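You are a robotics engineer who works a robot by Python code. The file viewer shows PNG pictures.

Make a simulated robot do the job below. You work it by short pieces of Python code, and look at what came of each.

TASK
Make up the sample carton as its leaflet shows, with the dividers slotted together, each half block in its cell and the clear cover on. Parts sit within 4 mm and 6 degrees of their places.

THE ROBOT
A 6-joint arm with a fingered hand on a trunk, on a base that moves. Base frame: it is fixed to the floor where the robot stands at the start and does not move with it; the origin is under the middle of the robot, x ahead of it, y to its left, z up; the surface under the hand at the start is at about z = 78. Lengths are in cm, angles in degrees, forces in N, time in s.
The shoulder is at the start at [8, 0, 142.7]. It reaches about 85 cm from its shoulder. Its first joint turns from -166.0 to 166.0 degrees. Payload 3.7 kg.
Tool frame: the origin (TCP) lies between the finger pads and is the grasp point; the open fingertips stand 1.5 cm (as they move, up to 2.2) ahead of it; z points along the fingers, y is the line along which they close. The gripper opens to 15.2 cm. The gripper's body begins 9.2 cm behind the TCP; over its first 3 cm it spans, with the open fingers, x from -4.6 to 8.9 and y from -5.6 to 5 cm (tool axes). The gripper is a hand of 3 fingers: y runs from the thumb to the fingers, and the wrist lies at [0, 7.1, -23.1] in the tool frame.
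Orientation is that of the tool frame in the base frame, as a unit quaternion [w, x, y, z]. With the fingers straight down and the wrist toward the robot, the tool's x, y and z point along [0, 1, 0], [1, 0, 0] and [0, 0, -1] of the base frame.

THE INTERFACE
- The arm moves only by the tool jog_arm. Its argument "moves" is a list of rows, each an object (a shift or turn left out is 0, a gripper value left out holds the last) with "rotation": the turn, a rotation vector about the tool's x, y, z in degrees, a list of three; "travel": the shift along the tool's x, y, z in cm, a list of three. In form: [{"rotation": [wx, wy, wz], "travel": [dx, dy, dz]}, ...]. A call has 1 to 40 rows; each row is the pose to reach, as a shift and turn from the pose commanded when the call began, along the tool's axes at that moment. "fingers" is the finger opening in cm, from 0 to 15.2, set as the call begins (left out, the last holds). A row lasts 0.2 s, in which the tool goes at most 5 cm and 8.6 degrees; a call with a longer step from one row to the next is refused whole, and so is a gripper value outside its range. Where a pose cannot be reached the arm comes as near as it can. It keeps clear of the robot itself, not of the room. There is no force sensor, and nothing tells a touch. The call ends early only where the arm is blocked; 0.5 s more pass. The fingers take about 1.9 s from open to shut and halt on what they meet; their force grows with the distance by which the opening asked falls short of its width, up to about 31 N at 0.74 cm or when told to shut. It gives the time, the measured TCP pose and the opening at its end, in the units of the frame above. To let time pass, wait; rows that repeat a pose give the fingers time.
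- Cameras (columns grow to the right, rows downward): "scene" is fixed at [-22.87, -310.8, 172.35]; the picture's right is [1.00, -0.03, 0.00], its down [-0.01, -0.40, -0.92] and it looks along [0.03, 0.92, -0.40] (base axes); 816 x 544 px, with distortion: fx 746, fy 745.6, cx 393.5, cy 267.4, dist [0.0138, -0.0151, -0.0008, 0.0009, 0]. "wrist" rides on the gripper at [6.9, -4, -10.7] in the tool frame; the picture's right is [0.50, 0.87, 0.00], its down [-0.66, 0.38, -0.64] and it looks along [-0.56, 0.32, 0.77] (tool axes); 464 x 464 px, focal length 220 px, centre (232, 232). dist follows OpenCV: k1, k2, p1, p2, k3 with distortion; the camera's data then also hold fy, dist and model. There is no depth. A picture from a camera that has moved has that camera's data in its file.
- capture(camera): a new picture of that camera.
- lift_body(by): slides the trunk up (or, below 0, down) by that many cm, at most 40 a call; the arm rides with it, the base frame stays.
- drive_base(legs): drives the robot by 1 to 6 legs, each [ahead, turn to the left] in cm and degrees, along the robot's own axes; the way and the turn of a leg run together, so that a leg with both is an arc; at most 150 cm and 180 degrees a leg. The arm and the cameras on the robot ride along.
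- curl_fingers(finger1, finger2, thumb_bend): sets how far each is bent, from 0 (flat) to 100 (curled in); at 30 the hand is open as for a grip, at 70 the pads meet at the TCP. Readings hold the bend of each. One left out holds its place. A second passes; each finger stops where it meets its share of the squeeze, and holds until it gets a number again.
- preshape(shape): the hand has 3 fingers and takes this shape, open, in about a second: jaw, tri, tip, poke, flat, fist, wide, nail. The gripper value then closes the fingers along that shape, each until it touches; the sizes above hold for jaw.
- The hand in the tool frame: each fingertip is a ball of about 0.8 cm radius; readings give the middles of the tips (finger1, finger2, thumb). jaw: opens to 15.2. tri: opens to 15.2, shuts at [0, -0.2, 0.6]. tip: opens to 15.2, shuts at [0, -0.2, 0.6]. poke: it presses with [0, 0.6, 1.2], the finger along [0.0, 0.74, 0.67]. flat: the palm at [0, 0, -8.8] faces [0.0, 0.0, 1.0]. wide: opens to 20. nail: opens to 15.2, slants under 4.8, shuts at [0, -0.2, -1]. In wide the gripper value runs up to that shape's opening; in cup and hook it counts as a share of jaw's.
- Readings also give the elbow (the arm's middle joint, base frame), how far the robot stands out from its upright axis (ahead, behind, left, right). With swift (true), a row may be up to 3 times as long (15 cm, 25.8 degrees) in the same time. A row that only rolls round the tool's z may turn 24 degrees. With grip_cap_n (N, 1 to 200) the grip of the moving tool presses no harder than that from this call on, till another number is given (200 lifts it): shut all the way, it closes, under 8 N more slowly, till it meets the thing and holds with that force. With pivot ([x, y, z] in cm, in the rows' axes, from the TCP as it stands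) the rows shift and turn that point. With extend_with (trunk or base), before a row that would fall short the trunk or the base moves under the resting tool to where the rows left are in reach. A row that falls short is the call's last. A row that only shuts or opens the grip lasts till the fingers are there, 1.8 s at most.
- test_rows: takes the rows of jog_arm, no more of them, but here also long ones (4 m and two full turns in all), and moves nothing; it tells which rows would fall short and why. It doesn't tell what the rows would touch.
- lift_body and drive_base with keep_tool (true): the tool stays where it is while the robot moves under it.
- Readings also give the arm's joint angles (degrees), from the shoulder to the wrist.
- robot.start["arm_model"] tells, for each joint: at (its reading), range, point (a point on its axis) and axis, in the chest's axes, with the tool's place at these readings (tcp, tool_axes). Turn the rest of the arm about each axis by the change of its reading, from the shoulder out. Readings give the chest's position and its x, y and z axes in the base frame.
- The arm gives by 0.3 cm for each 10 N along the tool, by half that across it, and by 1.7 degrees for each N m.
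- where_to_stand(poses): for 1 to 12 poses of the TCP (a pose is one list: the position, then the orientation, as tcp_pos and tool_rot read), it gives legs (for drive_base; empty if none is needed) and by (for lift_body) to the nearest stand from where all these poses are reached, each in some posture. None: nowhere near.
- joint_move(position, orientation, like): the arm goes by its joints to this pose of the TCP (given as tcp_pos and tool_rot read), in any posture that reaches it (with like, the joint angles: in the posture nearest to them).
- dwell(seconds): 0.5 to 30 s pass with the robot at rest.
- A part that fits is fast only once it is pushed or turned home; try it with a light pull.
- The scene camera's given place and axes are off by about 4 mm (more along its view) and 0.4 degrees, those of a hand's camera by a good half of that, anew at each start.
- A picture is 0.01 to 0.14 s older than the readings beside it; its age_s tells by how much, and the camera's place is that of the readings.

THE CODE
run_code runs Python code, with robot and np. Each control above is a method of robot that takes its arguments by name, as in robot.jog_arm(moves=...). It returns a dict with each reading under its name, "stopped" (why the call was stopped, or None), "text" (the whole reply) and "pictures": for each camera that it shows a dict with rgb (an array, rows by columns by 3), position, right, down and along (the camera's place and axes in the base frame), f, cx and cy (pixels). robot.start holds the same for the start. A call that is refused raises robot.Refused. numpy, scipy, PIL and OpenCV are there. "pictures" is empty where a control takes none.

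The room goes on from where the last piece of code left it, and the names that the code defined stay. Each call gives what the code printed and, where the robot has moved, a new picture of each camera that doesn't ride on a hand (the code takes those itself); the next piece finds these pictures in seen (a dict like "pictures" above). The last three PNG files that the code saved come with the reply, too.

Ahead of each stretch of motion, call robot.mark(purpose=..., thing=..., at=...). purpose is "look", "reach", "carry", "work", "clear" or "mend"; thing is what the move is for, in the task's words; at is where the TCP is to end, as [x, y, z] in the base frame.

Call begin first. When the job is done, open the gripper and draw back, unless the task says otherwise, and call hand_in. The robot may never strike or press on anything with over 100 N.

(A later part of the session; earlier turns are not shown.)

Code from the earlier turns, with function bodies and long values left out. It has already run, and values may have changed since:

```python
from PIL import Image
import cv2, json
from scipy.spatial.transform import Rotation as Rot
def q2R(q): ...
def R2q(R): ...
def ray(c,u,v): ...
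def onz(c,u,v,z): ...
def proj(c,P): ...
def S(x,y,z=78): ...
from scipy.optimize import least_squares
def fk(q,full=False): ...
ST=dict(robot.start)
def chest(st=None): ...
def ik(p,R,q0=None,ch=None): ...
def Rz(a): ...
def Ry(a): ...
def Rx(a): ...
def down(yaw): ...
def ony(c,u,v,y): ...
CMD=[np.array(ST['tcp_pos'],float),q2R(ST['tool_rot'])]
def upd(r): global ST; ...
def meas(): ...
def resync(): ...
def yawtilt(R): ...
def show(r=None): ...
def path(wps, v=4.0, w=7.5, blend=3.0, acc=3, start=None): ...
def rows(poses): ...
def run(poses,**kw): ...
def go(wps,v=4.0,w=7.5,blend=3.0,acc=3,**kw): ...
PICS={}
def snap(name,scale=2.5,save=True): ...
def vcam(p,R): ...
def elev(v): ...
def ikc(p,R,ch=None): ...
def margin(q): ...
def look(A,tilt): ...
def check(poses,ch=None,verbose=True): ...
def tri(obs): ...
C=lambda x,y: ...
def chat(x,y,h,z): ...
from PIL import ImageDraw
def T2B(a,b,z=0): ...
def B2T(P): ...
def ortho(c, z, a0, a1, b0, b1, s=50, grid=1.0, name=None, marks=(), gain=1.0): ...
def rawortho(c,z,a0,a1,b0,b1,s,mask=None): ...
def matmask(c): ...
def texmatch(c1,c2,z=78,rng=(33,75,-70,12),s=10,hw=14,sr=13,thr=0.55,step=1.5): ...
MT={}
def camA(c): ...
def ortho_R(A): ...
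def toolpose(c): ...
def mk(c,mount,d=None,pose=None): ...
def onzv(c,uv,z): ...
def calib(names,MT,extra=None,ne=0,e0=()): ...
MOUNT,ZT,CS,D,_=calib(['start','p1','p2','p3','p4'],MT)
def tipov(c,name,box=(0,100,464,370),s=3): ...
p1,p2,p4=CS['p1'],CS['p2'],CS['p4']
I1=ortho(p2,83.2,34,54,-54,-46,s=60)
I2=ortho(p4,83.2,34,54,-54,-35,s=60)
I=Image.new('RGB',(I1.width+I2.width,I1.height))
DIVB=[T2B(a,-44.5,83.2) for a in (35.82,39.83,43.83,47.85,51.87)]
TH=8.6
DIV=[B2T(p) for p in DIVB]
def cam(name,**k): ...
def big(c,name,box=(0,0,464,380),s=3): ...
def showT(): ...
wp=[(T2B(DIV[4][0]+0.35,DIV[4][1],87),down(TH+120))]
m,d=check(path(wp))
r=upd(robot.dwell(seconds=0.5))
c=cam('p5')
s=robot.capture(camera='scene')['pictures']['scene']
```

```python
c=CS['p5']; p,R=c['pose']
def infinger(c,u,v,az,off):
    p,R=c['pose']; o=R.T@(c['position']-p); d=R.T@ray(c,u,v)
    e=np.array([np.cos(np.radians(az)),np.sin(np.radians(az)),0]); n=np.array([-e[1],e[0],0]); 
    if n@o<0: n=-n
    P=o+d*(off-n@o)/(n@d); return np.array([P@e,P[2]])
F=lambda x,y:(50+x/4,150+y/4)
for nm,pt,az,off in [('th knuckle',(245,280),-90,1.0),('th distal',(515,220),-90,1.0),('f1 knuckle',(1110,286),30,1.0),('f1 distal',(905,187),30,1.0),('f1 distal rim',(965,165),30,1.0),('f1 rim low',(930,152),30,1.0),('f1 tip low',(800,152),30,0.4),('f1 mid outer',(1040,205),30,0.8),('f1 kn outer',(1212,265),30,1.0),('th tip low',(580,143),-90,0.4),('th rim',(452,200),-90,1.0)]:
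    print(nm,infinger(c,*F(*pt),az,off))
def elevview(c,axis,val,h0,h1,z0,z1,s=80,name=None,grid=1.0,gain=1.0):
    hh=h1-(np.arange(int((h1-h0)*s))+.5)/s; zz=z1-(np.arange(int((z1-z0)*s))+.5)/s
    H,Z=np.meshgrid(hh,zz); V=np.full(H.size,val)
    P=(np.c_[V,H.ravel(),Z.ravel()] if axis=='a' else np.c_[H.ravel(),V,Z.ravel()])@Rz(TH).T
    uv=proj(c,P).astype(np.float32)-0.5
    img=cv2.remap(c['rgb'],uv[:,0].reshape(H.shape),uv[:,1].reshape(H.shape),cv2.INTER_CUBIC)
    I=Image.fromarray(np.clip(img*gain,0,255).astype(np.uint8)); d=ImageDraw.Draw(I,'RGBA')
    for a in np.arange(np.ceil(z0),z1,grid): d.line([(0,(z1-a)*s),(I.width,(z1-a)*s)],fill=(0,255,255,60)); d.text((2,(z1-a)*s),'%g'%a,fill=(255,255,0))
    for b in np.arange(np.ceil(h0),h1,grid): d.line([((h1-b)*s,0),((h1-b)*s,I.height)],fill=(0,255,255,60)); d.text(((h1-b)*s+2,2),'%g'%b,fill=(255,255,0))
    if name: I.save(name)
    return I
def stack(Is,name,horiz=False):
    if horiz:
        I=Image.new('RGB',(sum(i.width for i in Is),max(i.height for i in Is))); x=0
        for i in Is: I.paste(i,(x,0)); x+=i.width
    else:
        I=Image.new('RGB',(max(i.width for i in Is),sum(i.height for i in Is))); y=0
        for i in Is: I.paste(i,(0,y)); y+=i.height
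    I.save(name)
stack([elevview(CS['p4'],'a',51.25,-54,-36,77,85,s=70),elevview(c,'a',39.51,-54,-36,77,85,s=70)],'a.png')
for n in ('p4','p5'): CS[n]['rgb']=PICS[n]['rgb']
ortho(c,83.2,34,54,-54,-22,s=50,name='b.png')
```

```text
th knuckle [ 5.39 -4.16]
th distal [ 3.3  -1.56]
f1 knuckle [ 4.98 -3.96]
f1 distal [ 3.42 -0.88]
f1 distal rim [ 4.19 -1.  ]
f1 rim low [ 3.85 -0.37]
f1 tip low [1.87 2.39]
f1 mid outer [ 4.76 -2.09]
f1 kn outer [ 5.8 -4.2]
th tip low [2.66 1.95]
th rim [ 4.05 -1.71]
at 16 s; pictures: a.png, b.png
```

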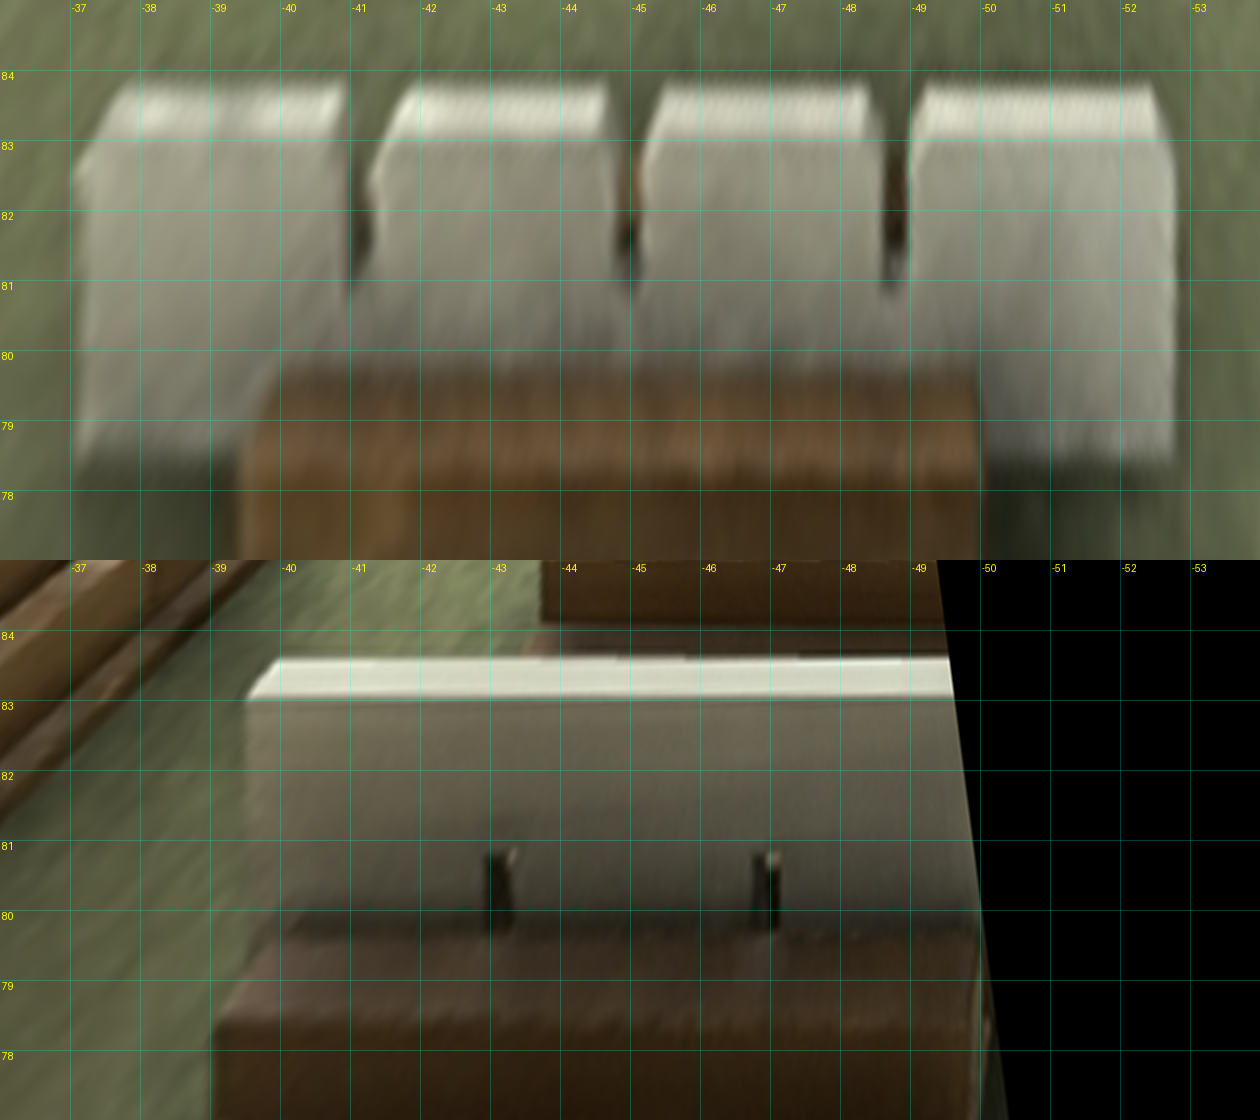

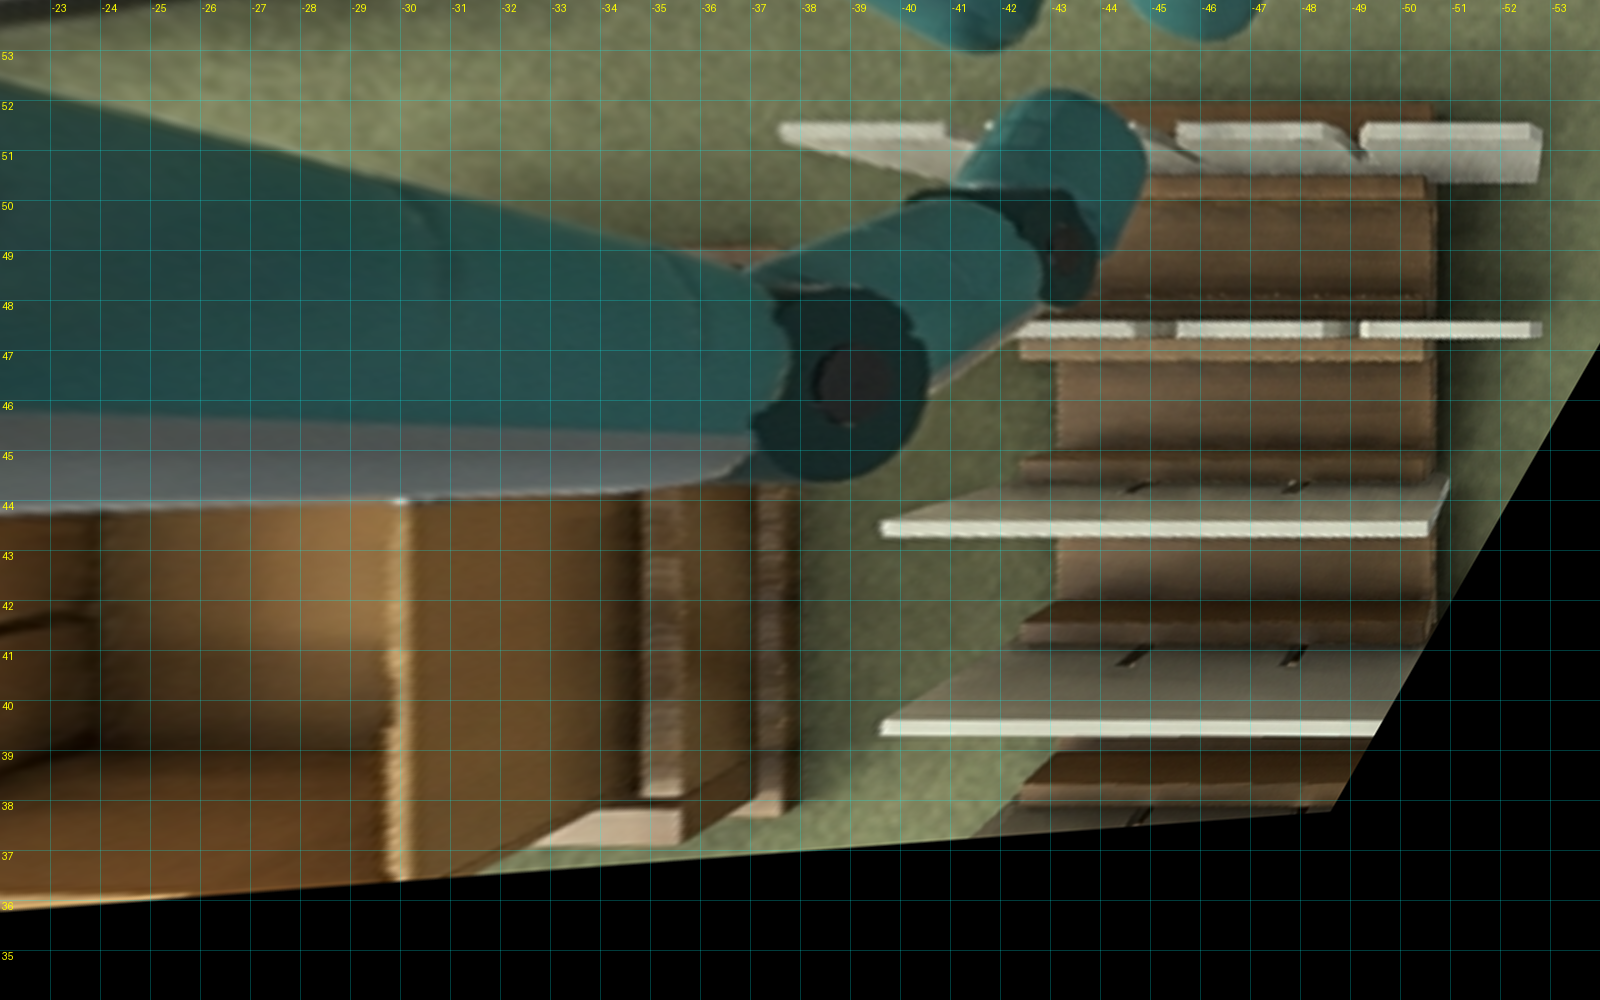

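```python
def sync(c,k=0.35):
    # take the picture's own pose as the present place, so that the next move is relative to what it shows
    p,R=c['pose']; CMD[0]=p.copy()
    CMD[1]=Rot.from_rotvec(k*Rot.from_matrix(R@CMD[1].T).as_rotvec()).as_matrix()@CMD[1]
CMD[1]=Rot.from_rotvec(np.radians([0.25,0.1,0.05])).as_matrix()@CMD[1]
sync(CS['p5'],0.1)
RL=down(TH+120)
go([(T2B(51.88,-45.05,85),RL),(T2B(51.88,-45.05,82.6),RL)],v=1.5,blend=1,fingers=3.0); showT()
c=cam('p6'); tipov(c,'a.png',box=(60,40,400,300),s=4)
```

```text
t 18.0 stop None p [ 57.85 -36.86  82.54] d [-0.18 -0.07 -0.06] yaw 128.3 zax [0.07 0.15] dR [ 0.15 -0.07 -0.32] open 2.94 q [-30.4, 20.2, 0.0, 52.6, -31.0, -41.8, -130.0] elb [30.95, -23.46, 116.76]
T meas [ 51.69 -45.1   82.54] cmd [ 51.88 -45.05  82.6 ] tips [[49.47, -45.1, 82.06], [52.89, -43.2, 81.95], [52.89, -47.08, 81.99]] bend [63.0, 62.0, 62.0]
at 18 s; pictures: scene, a.png
```

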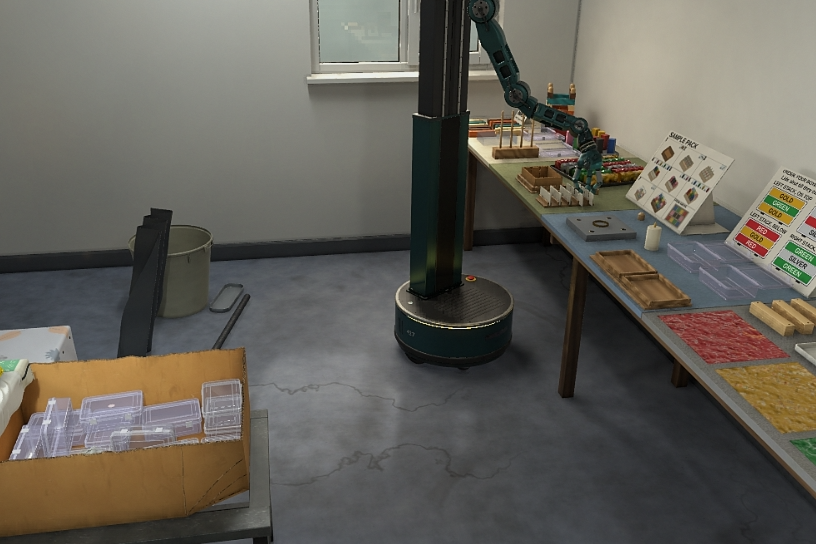

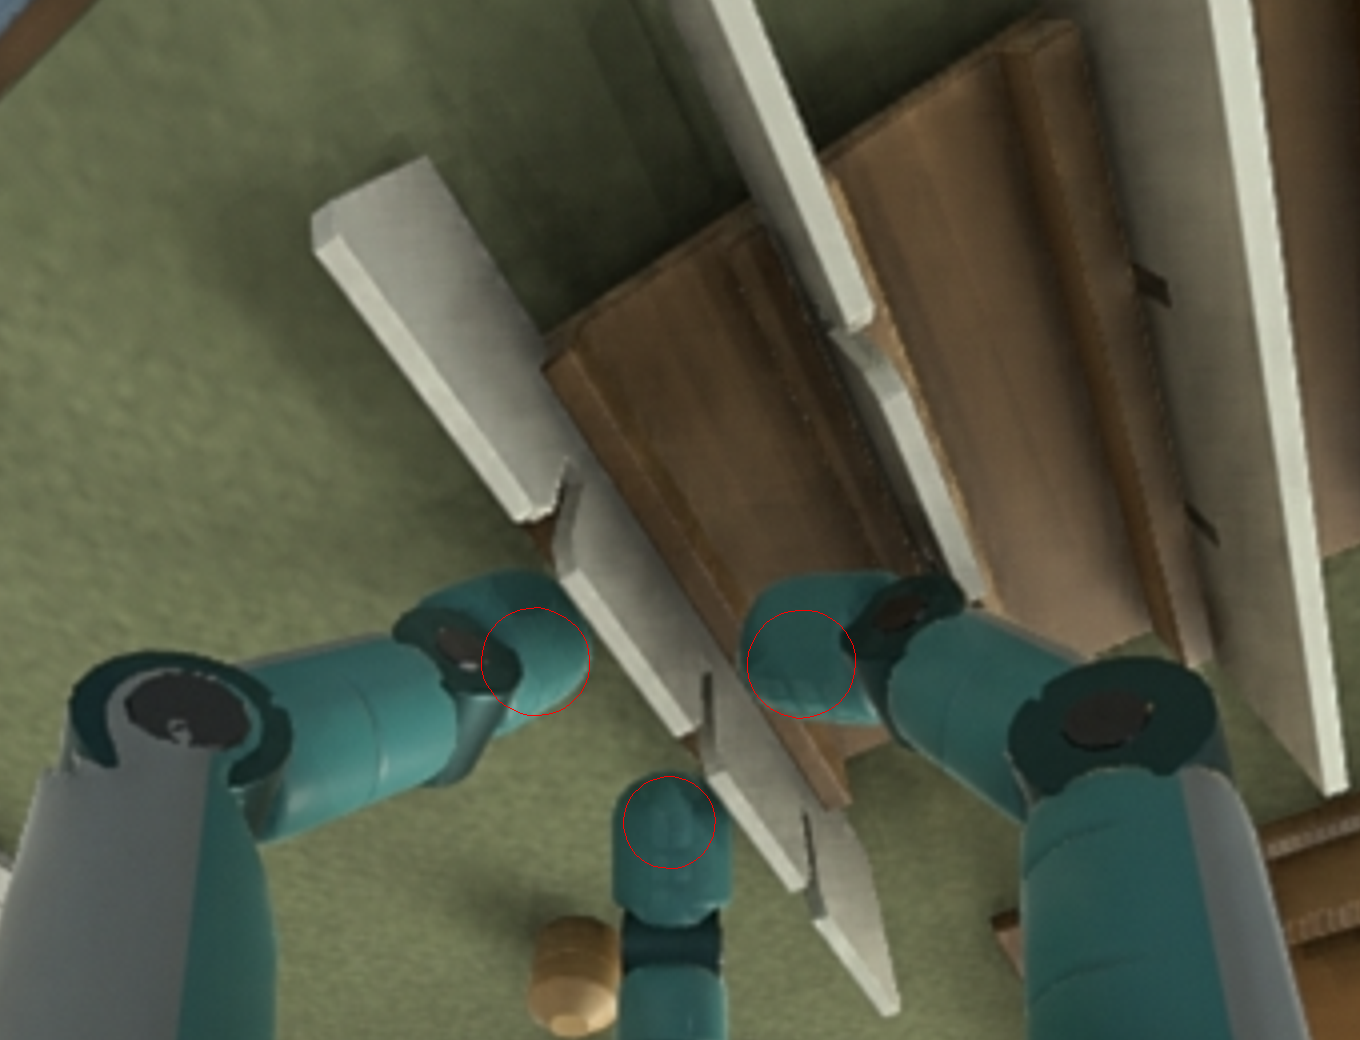

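```python
for a,b in [('p4','p5'),('p5','p6'),('p4','p6'),('p3','p5'),('p3','p6'),('p1','p5'),('p1','p6')]:
    m=texmatch(CS[a],CS[b],z=77.85,thr=0.6,sr=6)
    if len(m)>2: MT[a,b]=m; print(a,b,len(m),'ncc',np.median(m[:,4]).round(2),'at',m[:,5:7].mean(0),'shift',np.median(m[:,7:],0),'mad',np.median(np.abs(m[:,7:]-np.median(m[:,7:],0)),0))
M2,ZT2,CS2,D,_=calib(['start','p1','p2','p3','p4','p5','p6'],MT); print(D)
stack([ortho(CS2[n],83.05,42,53,-54,-36,s=45) for n in ('p4','p5','p6')],'a.png')
print(B2T(CS2['p6']['pose'][0]))
```

```text
p4 p5 83 ncc 0.87 at [ 60.35 -35.52] shift [-0.   -0.18] mad [0.03 0.03]
p5 p6 74 ncc 0.89 at [ 62.04 -40.04] shift [-0.09  0.06] mad [0.03 0.04]
p4 p6 75 ncc 0.85 at [ 61.91 -36.19] shift [-0.09 -0.11] mad [0.01 0.01]
p3 p5 13 ncc 0.9 at [ 66.14 -50.4 ] shift [-0.03 -0.09] mad [0. 0.]
p3 p6 9 ncc 0.92 at [ 65.45 -52.05] shift [-0.11 -0.11] mad [0. 0.]
p1 p5 29 ncc 0.78 at [ 55.31 -26.83] shift [ 0.02 -0.25] mad [0.02 0.02]
p1 p6 23 ncc 0.8 at [ 55.08 -27.09] shift [-0.1  -0.16] mad [0.01 0.01]
mount [ 0.21 -0.34 -0.17  0.06  0.28 -0.03] +- [0.05 0.1  0.08 0.05 0.07 0.06] zt 77.85 +- 0.14 rms 0.44
[[-0.03 -0.02 -0.03  0.01  0.01 -0.03]
 [ 0.02  0.01  0.02 -0.04 -0.07  0.03]
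 [ 0.05  0.01  0.01  0.01 -0.02 -0.  ]
 [-0.01 -0.06 -0.07 -0.02  0.02 -0.05]
 [-0.02 -0.01  0.   -0.01 -0.01 -0.01]
 [-0.08  0.02  0.08  0.   -0.02  0.  ]
 [ 0.08  0.05 -0.01  0.    0.03  0.04]]
[ 51.81 -45.05  82.65]
at 18 s; pictures: a.png
```

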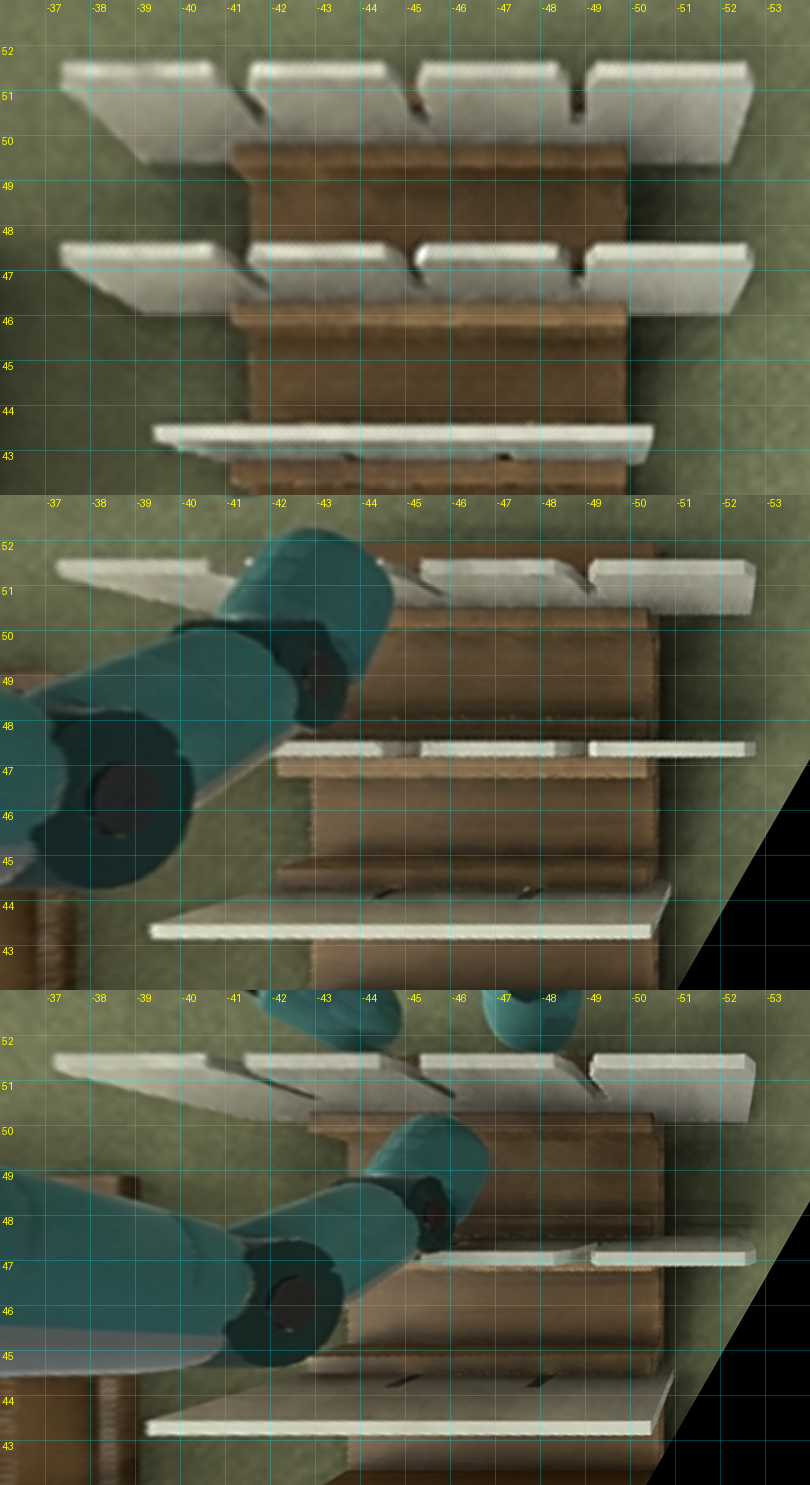

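```python
MOUNT=M2; ZT=ZT2; CS.update(CS2)
def hold(n=1,**kw): return run([(CMD[0].copy(),CMD[1].copy())]*n,**kw)
hold(1,fingers=0,grip_cap_n=12); showT(); print(ST['fingertips'])
c=cam('p7'); tipov(c,'a.png',box=(60,40,400,300),s=4)
```

```text
t 19.5 stop None p [ 57.9  -36.83  82.69] d [-0.13 -0.04  0.09] yaw 128.4 zax [0.07 0.15] dR [ 0.15 -0.07 -0.17] open 0.06 q [-30.3, 20.1, 0.0, 52.7, -30.8, -41.7, -130.2] elb [30.95, -23.41, 117.18]
T meas [ 51.74 -45.07  82.69] cmd [ 51.88 -45.05  82.6 ] tips [[50.61, -45.0, 82.05], [52.22, -44.36, 82.11], [52.1, -45.68, 82.05]] bend [68.0, 70.0, 70.0]
[[0.95, 0.63, 0.64], [-0.77, 0.38, 0.58], [-0.01, -0.71, 0.64]]
at 20 s; pictures: scene, a.png
```

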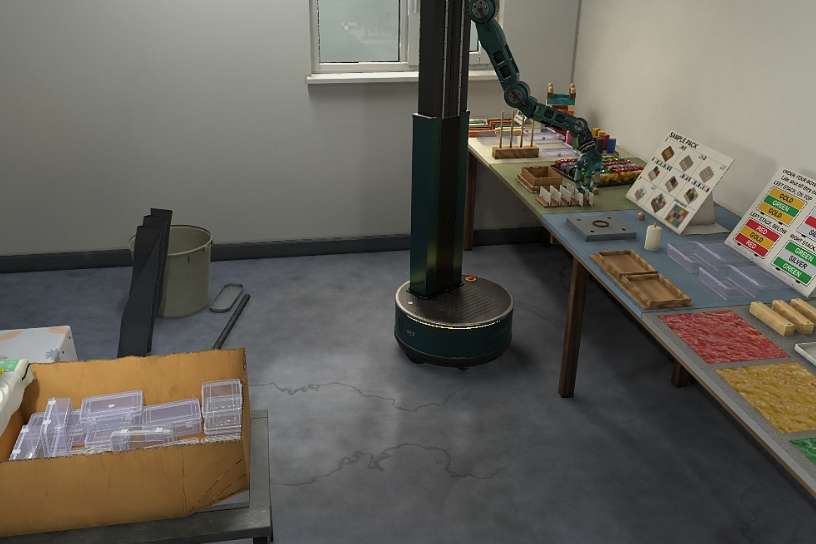

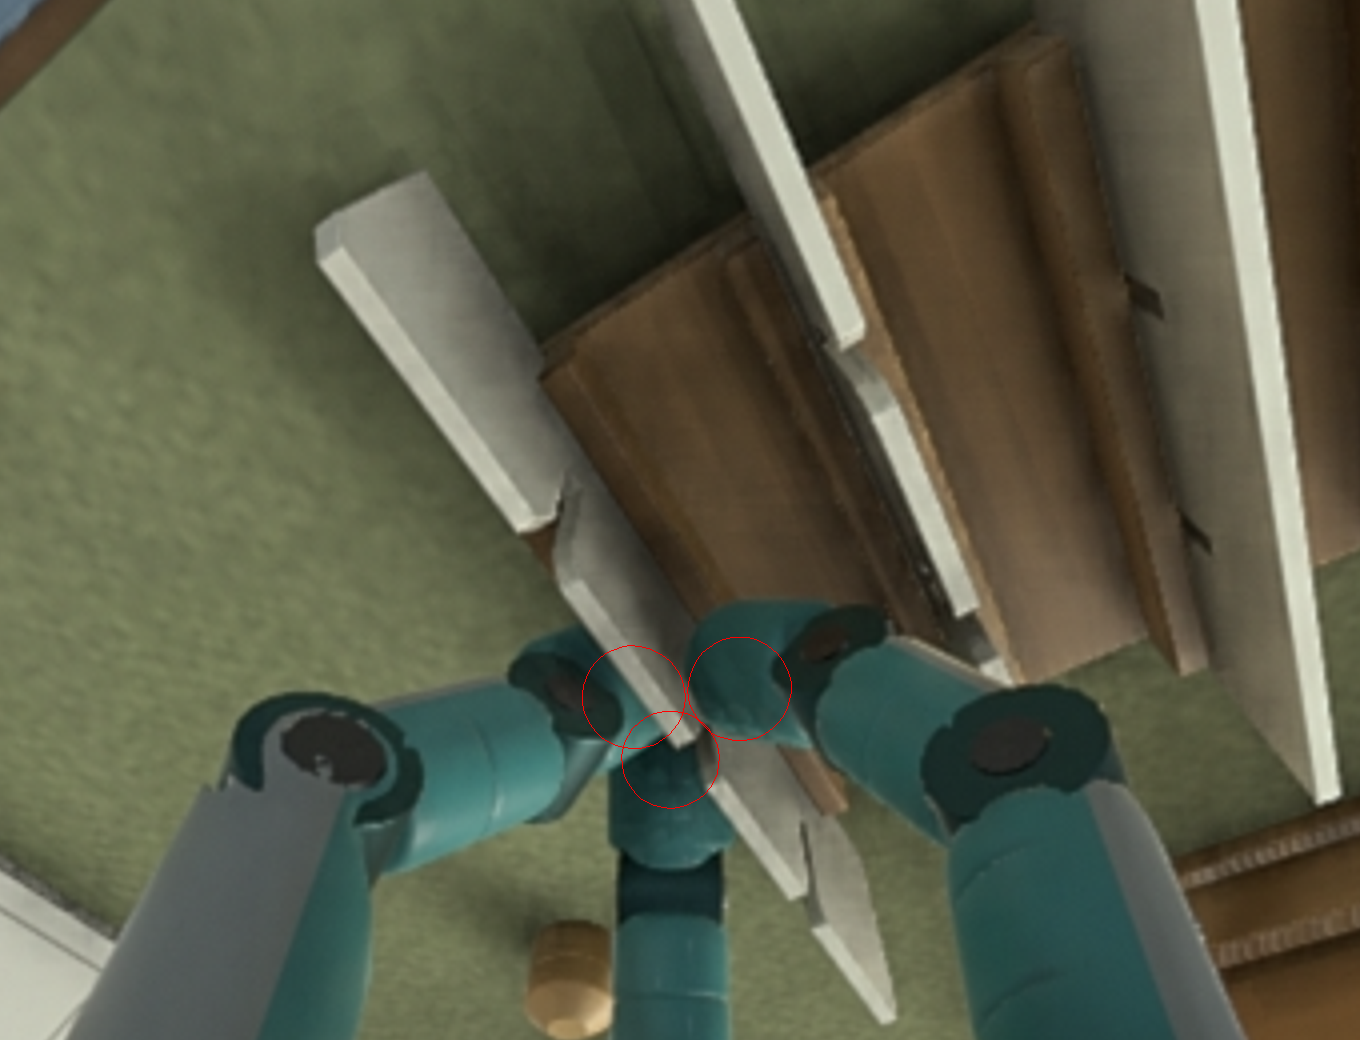

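```python
wp=[(T2B(51.88,-45.05,90.5),RL),(T2B(44.0,-22.4,90.3),RL)]
m,d=check(path(wp,v=3))
robot.mark(purpose='carry',thing='long divider',at=list(T2B(44,-22.4,83)))
go(wp,v=3,blend=3); showT(); print(ST['fingertips'])
c=cam('p8'); big(c,'a.png')
ortho(c,83.65,33,51,-33,-11,s=60,name='b.png')
```

```text
n 13 min margin 31.7 at 3 dmax 56.8 end [ -68.   -5.    0.  102.  -37.  -83. -111.]
t 23.1 stop None p [ 46.77 -15.47  90.35] d [-0.08  0.1   0.05] yaw 128.4 zax [0.07 0.15] dR [ 0.15 -0.07 -0.17] open 0.11 q [-67.7, -4.8, 0.0, 102.6, -37.3, -83.1, -110.7] elb [17.15, -18.42, 113.3]
T meas [ 43.93 -22.29  90.35] cmd [ 44.  -22.4  90.3] tips [[42.93, -22.35, 89.79], [44.31, -21.75, 89.83], [44.32, -22.85, 89.89]] bend [69.0, 71.0, 70.0]
[[0.9, 0.45, 0.56], [-0.6, 0.28, 0.52], [-0.06, -0.68, 0.46]]
at 23 s; pictures: scene, a.png, b.png
```

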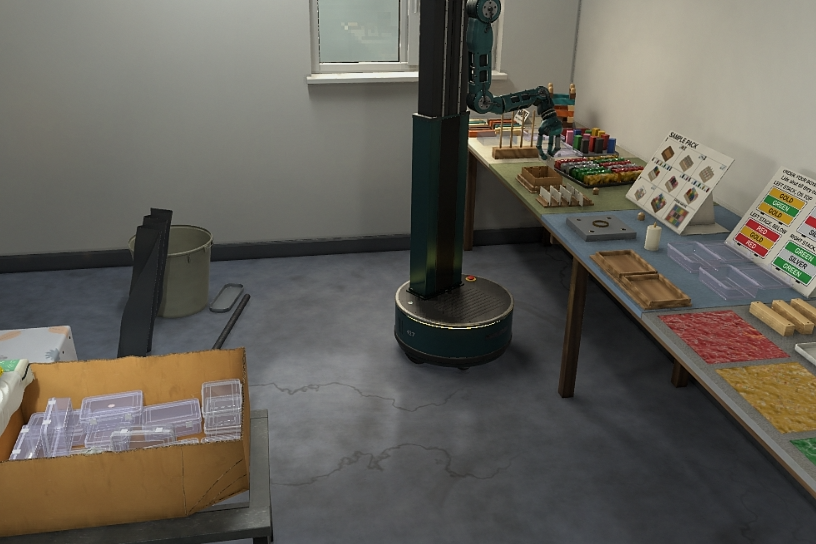

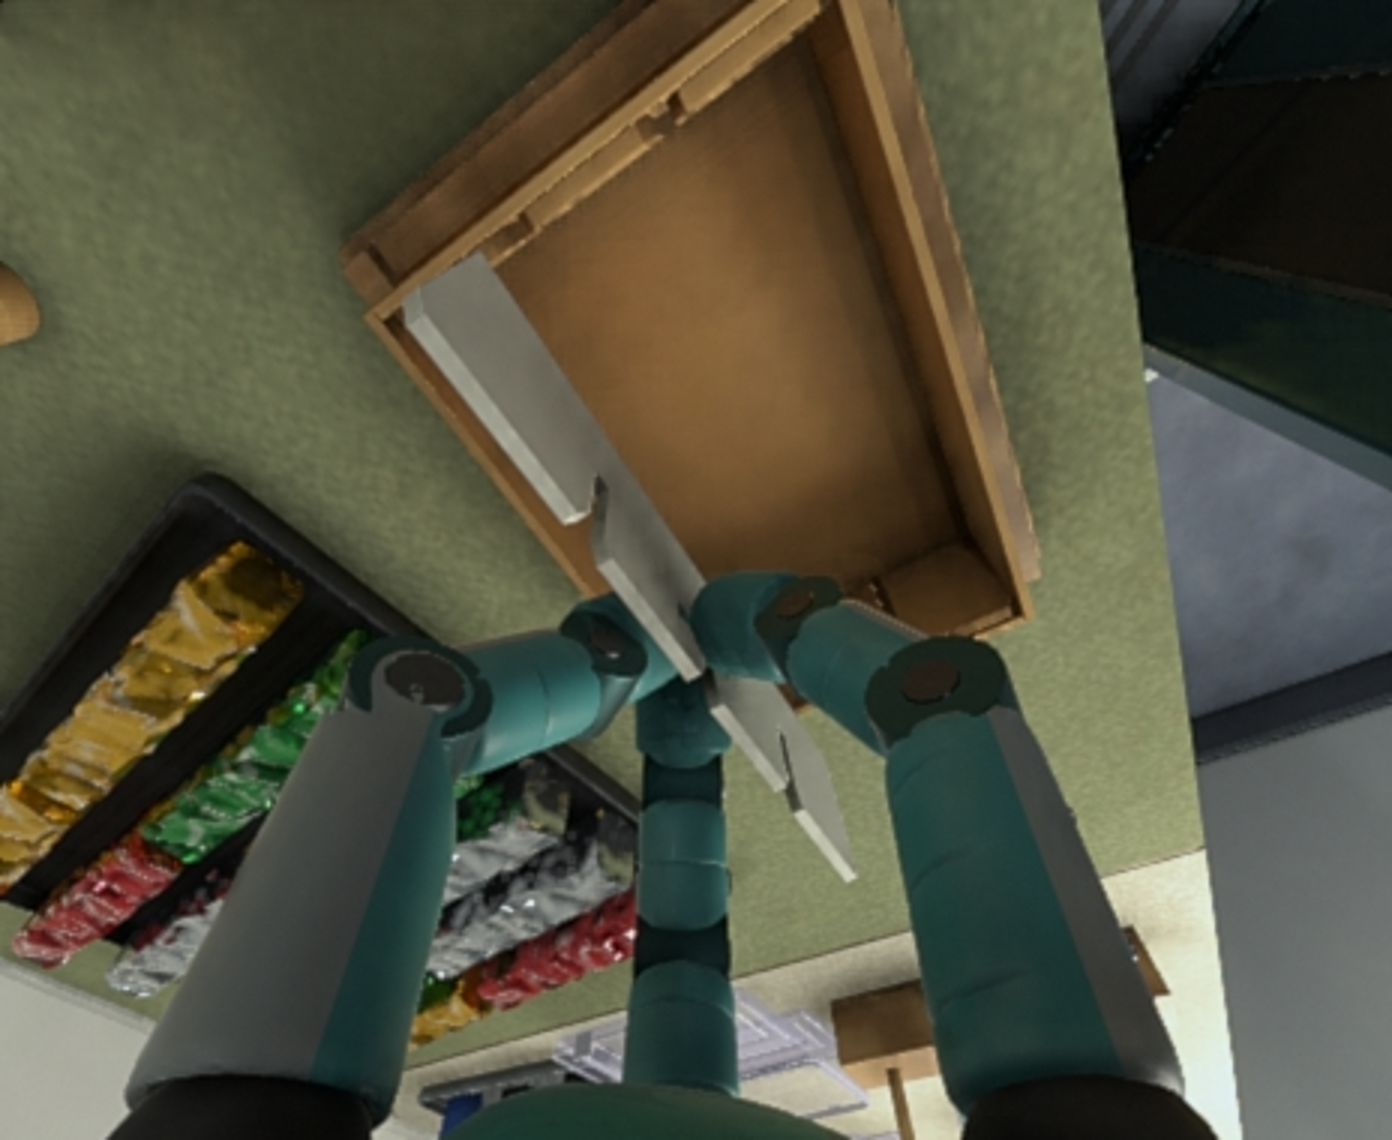

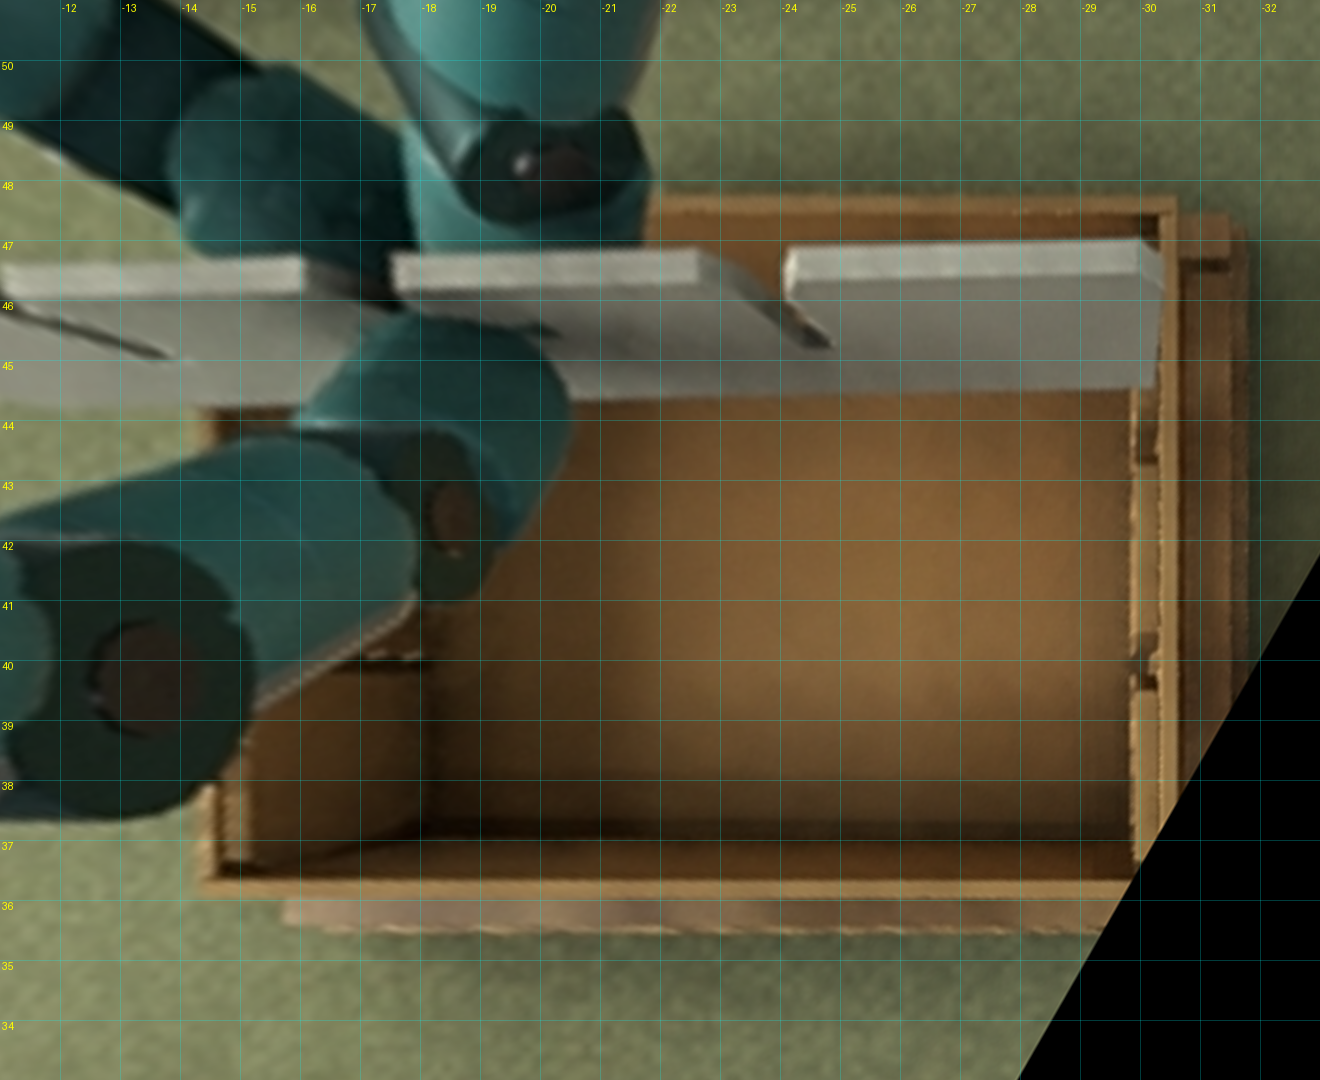

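```python
from scipy.ndimage import map_coordinates, gaussian_filter1d
def lin(c):
    if 'lin' not in c: c['lin']=c['rgb'].astype(float)
    return c['lin']
def edgepts(c,P0,P1,search=1.5,seg=10,sign=0,minamp=4):
    a,b=proj(c,[P0,P1]); L=np.linalg.norm(b-a); t=(b-a)/L; n=np.array([-t[1],t[0]]); k=max(1,int(L/seg)); out=[]
    off=np.arange(-search-1.5,search+1.51,0.1); im_=lin(c)
    for i in range(k):
        s=np.linspace(i/k,(i+1)/k,max(4,int(L/k*1.5)))*L
        X=a[None,None]+s[:,None,None]*t+off[None,:,None]*n
        if X.min()<1 or X.max()>463: continue
        pr=np.stack([map_coordinates(im_[...,j],[X[...,1]-.5,X[...,0]-.5],order=1).mean(0) for j in range(3)],1)
        g=gaussian_filter1d(pr,4,axis=0,order=1)*10; mag=np.linalg.norm(g,axis=1)
        if sign: mag=mag*(np.sign(g.sum(1))==sign)
        ok=np.abs(off)<=search; j=np.argmax(mag*ok)
        if mag[j]<minamp or abs(off[j])>search-0.05: continue
        out.append(a+t*s.mean()+n*off[j])
    return np.array(out).reshape(-1,2)
def fit(model,x0,prior,searches=(2.5,1.2,1.0),seg=10,sig=0.25,verbose=True):
    # model(x) -> list of (camera,P0,P1,brightside point or None)
    x=np.array(x0,float); xp=x.copy(); prior=np.array(prior,float)
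    for sr in searches:
        E=[]
        for c,P0,P1,Bp in model(x):
            sg=0
            if Bp is not None:
                a,b,q=proj(c,[P0,P1,(np.array(P0)+P1)/2+Bp]); sg=np.sign((q-a)@np.array([-(b-a)[1],(b-a)[0]]))
            E.append(edgepts(c,P0,P1,sr,seg,sg))
        def res(x,split=False):
            r=[]
            for (c,P0,P1,_),e in zip(model(x),E):
                a,b=proj(c,[P0,P1]); t=(b-a)/np.linalg.norm(b-a); r.append((e-a)@np.array([-t[1],t[0]]))
            return r if split else np.r_[np.concatenate(r)/sig,(x-xp)/prior]
        s=least_squares(res,x,loss='soft_l1'); x=s.x
    sd=np.sqrt(np.diag(np.linalg.inv(s.jac.T@s.jac)))
    if verbose: print('x',x,'\nsd',sd,'\nres',[(len(r),round(float(r.mean()),2)) if len(r) else None for r in res(x,True)])
    return x
def overlay(c,segs,name=None,box=(0,0,464,330),s=3.4):
    I=Image.fromarray(c['rgb']).crop(box).resize((int((box[2]-box[0])*s),int((box[3]-box[1])*s)),Image.BICUBIC); d=ImageDraw.Draw(I,'RGBA')
    for g in segs:
        if len(g)==4 and isinstance(g[0],dict):
            if g[0] is not c: continue
            g=g[1:3]
        uv=(proj(c,g)-box[:2])*s; d.line([tuple(x) for x in uv],fill=(255,0,255,190))
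    if name: I.save(name)
    return I
def frame(x):
    # x = a,b,z, yaw, lean (about b), pitch (about a), in the table frame
    R=Rz(TH+x[3])@Ry(x[4])@Rx(x[5]); o=T2B(*x[:3]); return lambda *p:o+R@np.array(p,float),R
def longmodel(c,x,L,H,t=0.3):
    F,R=frame(x); h=t/2; up=R[:,2]; A=R[:,0]; B=R[:,1]; S=[]
    for b0,b1 in [(-L/2+.5,-4.4),(-3.2,-0.9),(1.4,3.1),(4.6,L/2-.6)]:
        S+=[(c,F(h,b0,0),F(h,b1,0),-A*.2),(c,F(-h,b0,0),F(-h,b1,0),A*.2)]
    S+=[(c,F(-h,-L/2+.3,-H),F(-h,-1,-H),up*.3),(c,F(-h,-L/2,-.8),F(-h,-L/2,-H+.3),B*.2),(c,F(-h,L/2,-.8),F(-h,L/2,-H+1),-B*.2)]
    return S
c7,c8=CS['p7'],CS['p8']
c6=CS['p6']=mk(PICS['p6'],MOUNT,D[6])
def m_rack(x):
    S=[]
    for c in (CS['p4'],CS['p5'],c6):
        s=longmodel(c,[x[0],x[1],x[2],x[3],0,0],x[4],x[5]); 
        if c is CS['p5']: s=s[:4]+s[6:]
        S+=s
    return S
xr=fit(m_rack,[51.43,-44.95,83.15,0,15.55,4.6],[1,1,1,2,1,1])
overlay(c6,m_rack(xr),'a.png',box=(100,50,350,310),s=5)
x8=fit(lambda x:longmodel(c8,x,xr[4],xr[5]),[43.55,-22.25,90.8,1,0,0],[1,1,1,3,5,5],searches=(4,2,1))
overlay(c8,longmodel(c8,x8,xr[4],xr[5]),'b.png',box=(100,50,350,310),s=5)
print(B2T(c8['pose'][0]))
```

```text
x [ 51.35 -45.02  83.22  -0.02  15.56   4.64] 
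sd [0.01 0.02 0.03 0.04 0.05 0.03] 
res [(3, 0.17), (3, -0.2), (2, 0.2), (2, -0.1), (1, 0.19), (1, -0.11), (1, 0.09), (1, -0.11), (6, -0.39), (1, 0.0), (1, -0.06), (5, 0.22), (5, -0.2), (3, 0.23), (3, -0.11), (2, 0.14), (2, -0.01), (4, -0.01), (1, 0.11), (1, 0.03), (7, 0.15), (7, -0.25), (3, 0.19), (3, -0.21), (2, 0.14), (2, -0.11), (2, 0.09), (2, -0.16), (5, 0.13), (2, -0.04), (2, 0.04)]
x [ 43.41 -22.19  91.24   0.58  -3.33  -1.97] 
sd [0.04 0.03 0.09 0.19 0.23 0.56] 
res [(7, 0.01), (7, -0.02), (3, 0.13), (3, -0.12), (1, -0.11), (1, -0.02), (2, 0.09), (2, -0.02), (11, -0.0), (1, 0.01), (2, -0.04)]
[ 43.91 -22.38  90.37]
at 23 s; pictures: a.png, b.png
```

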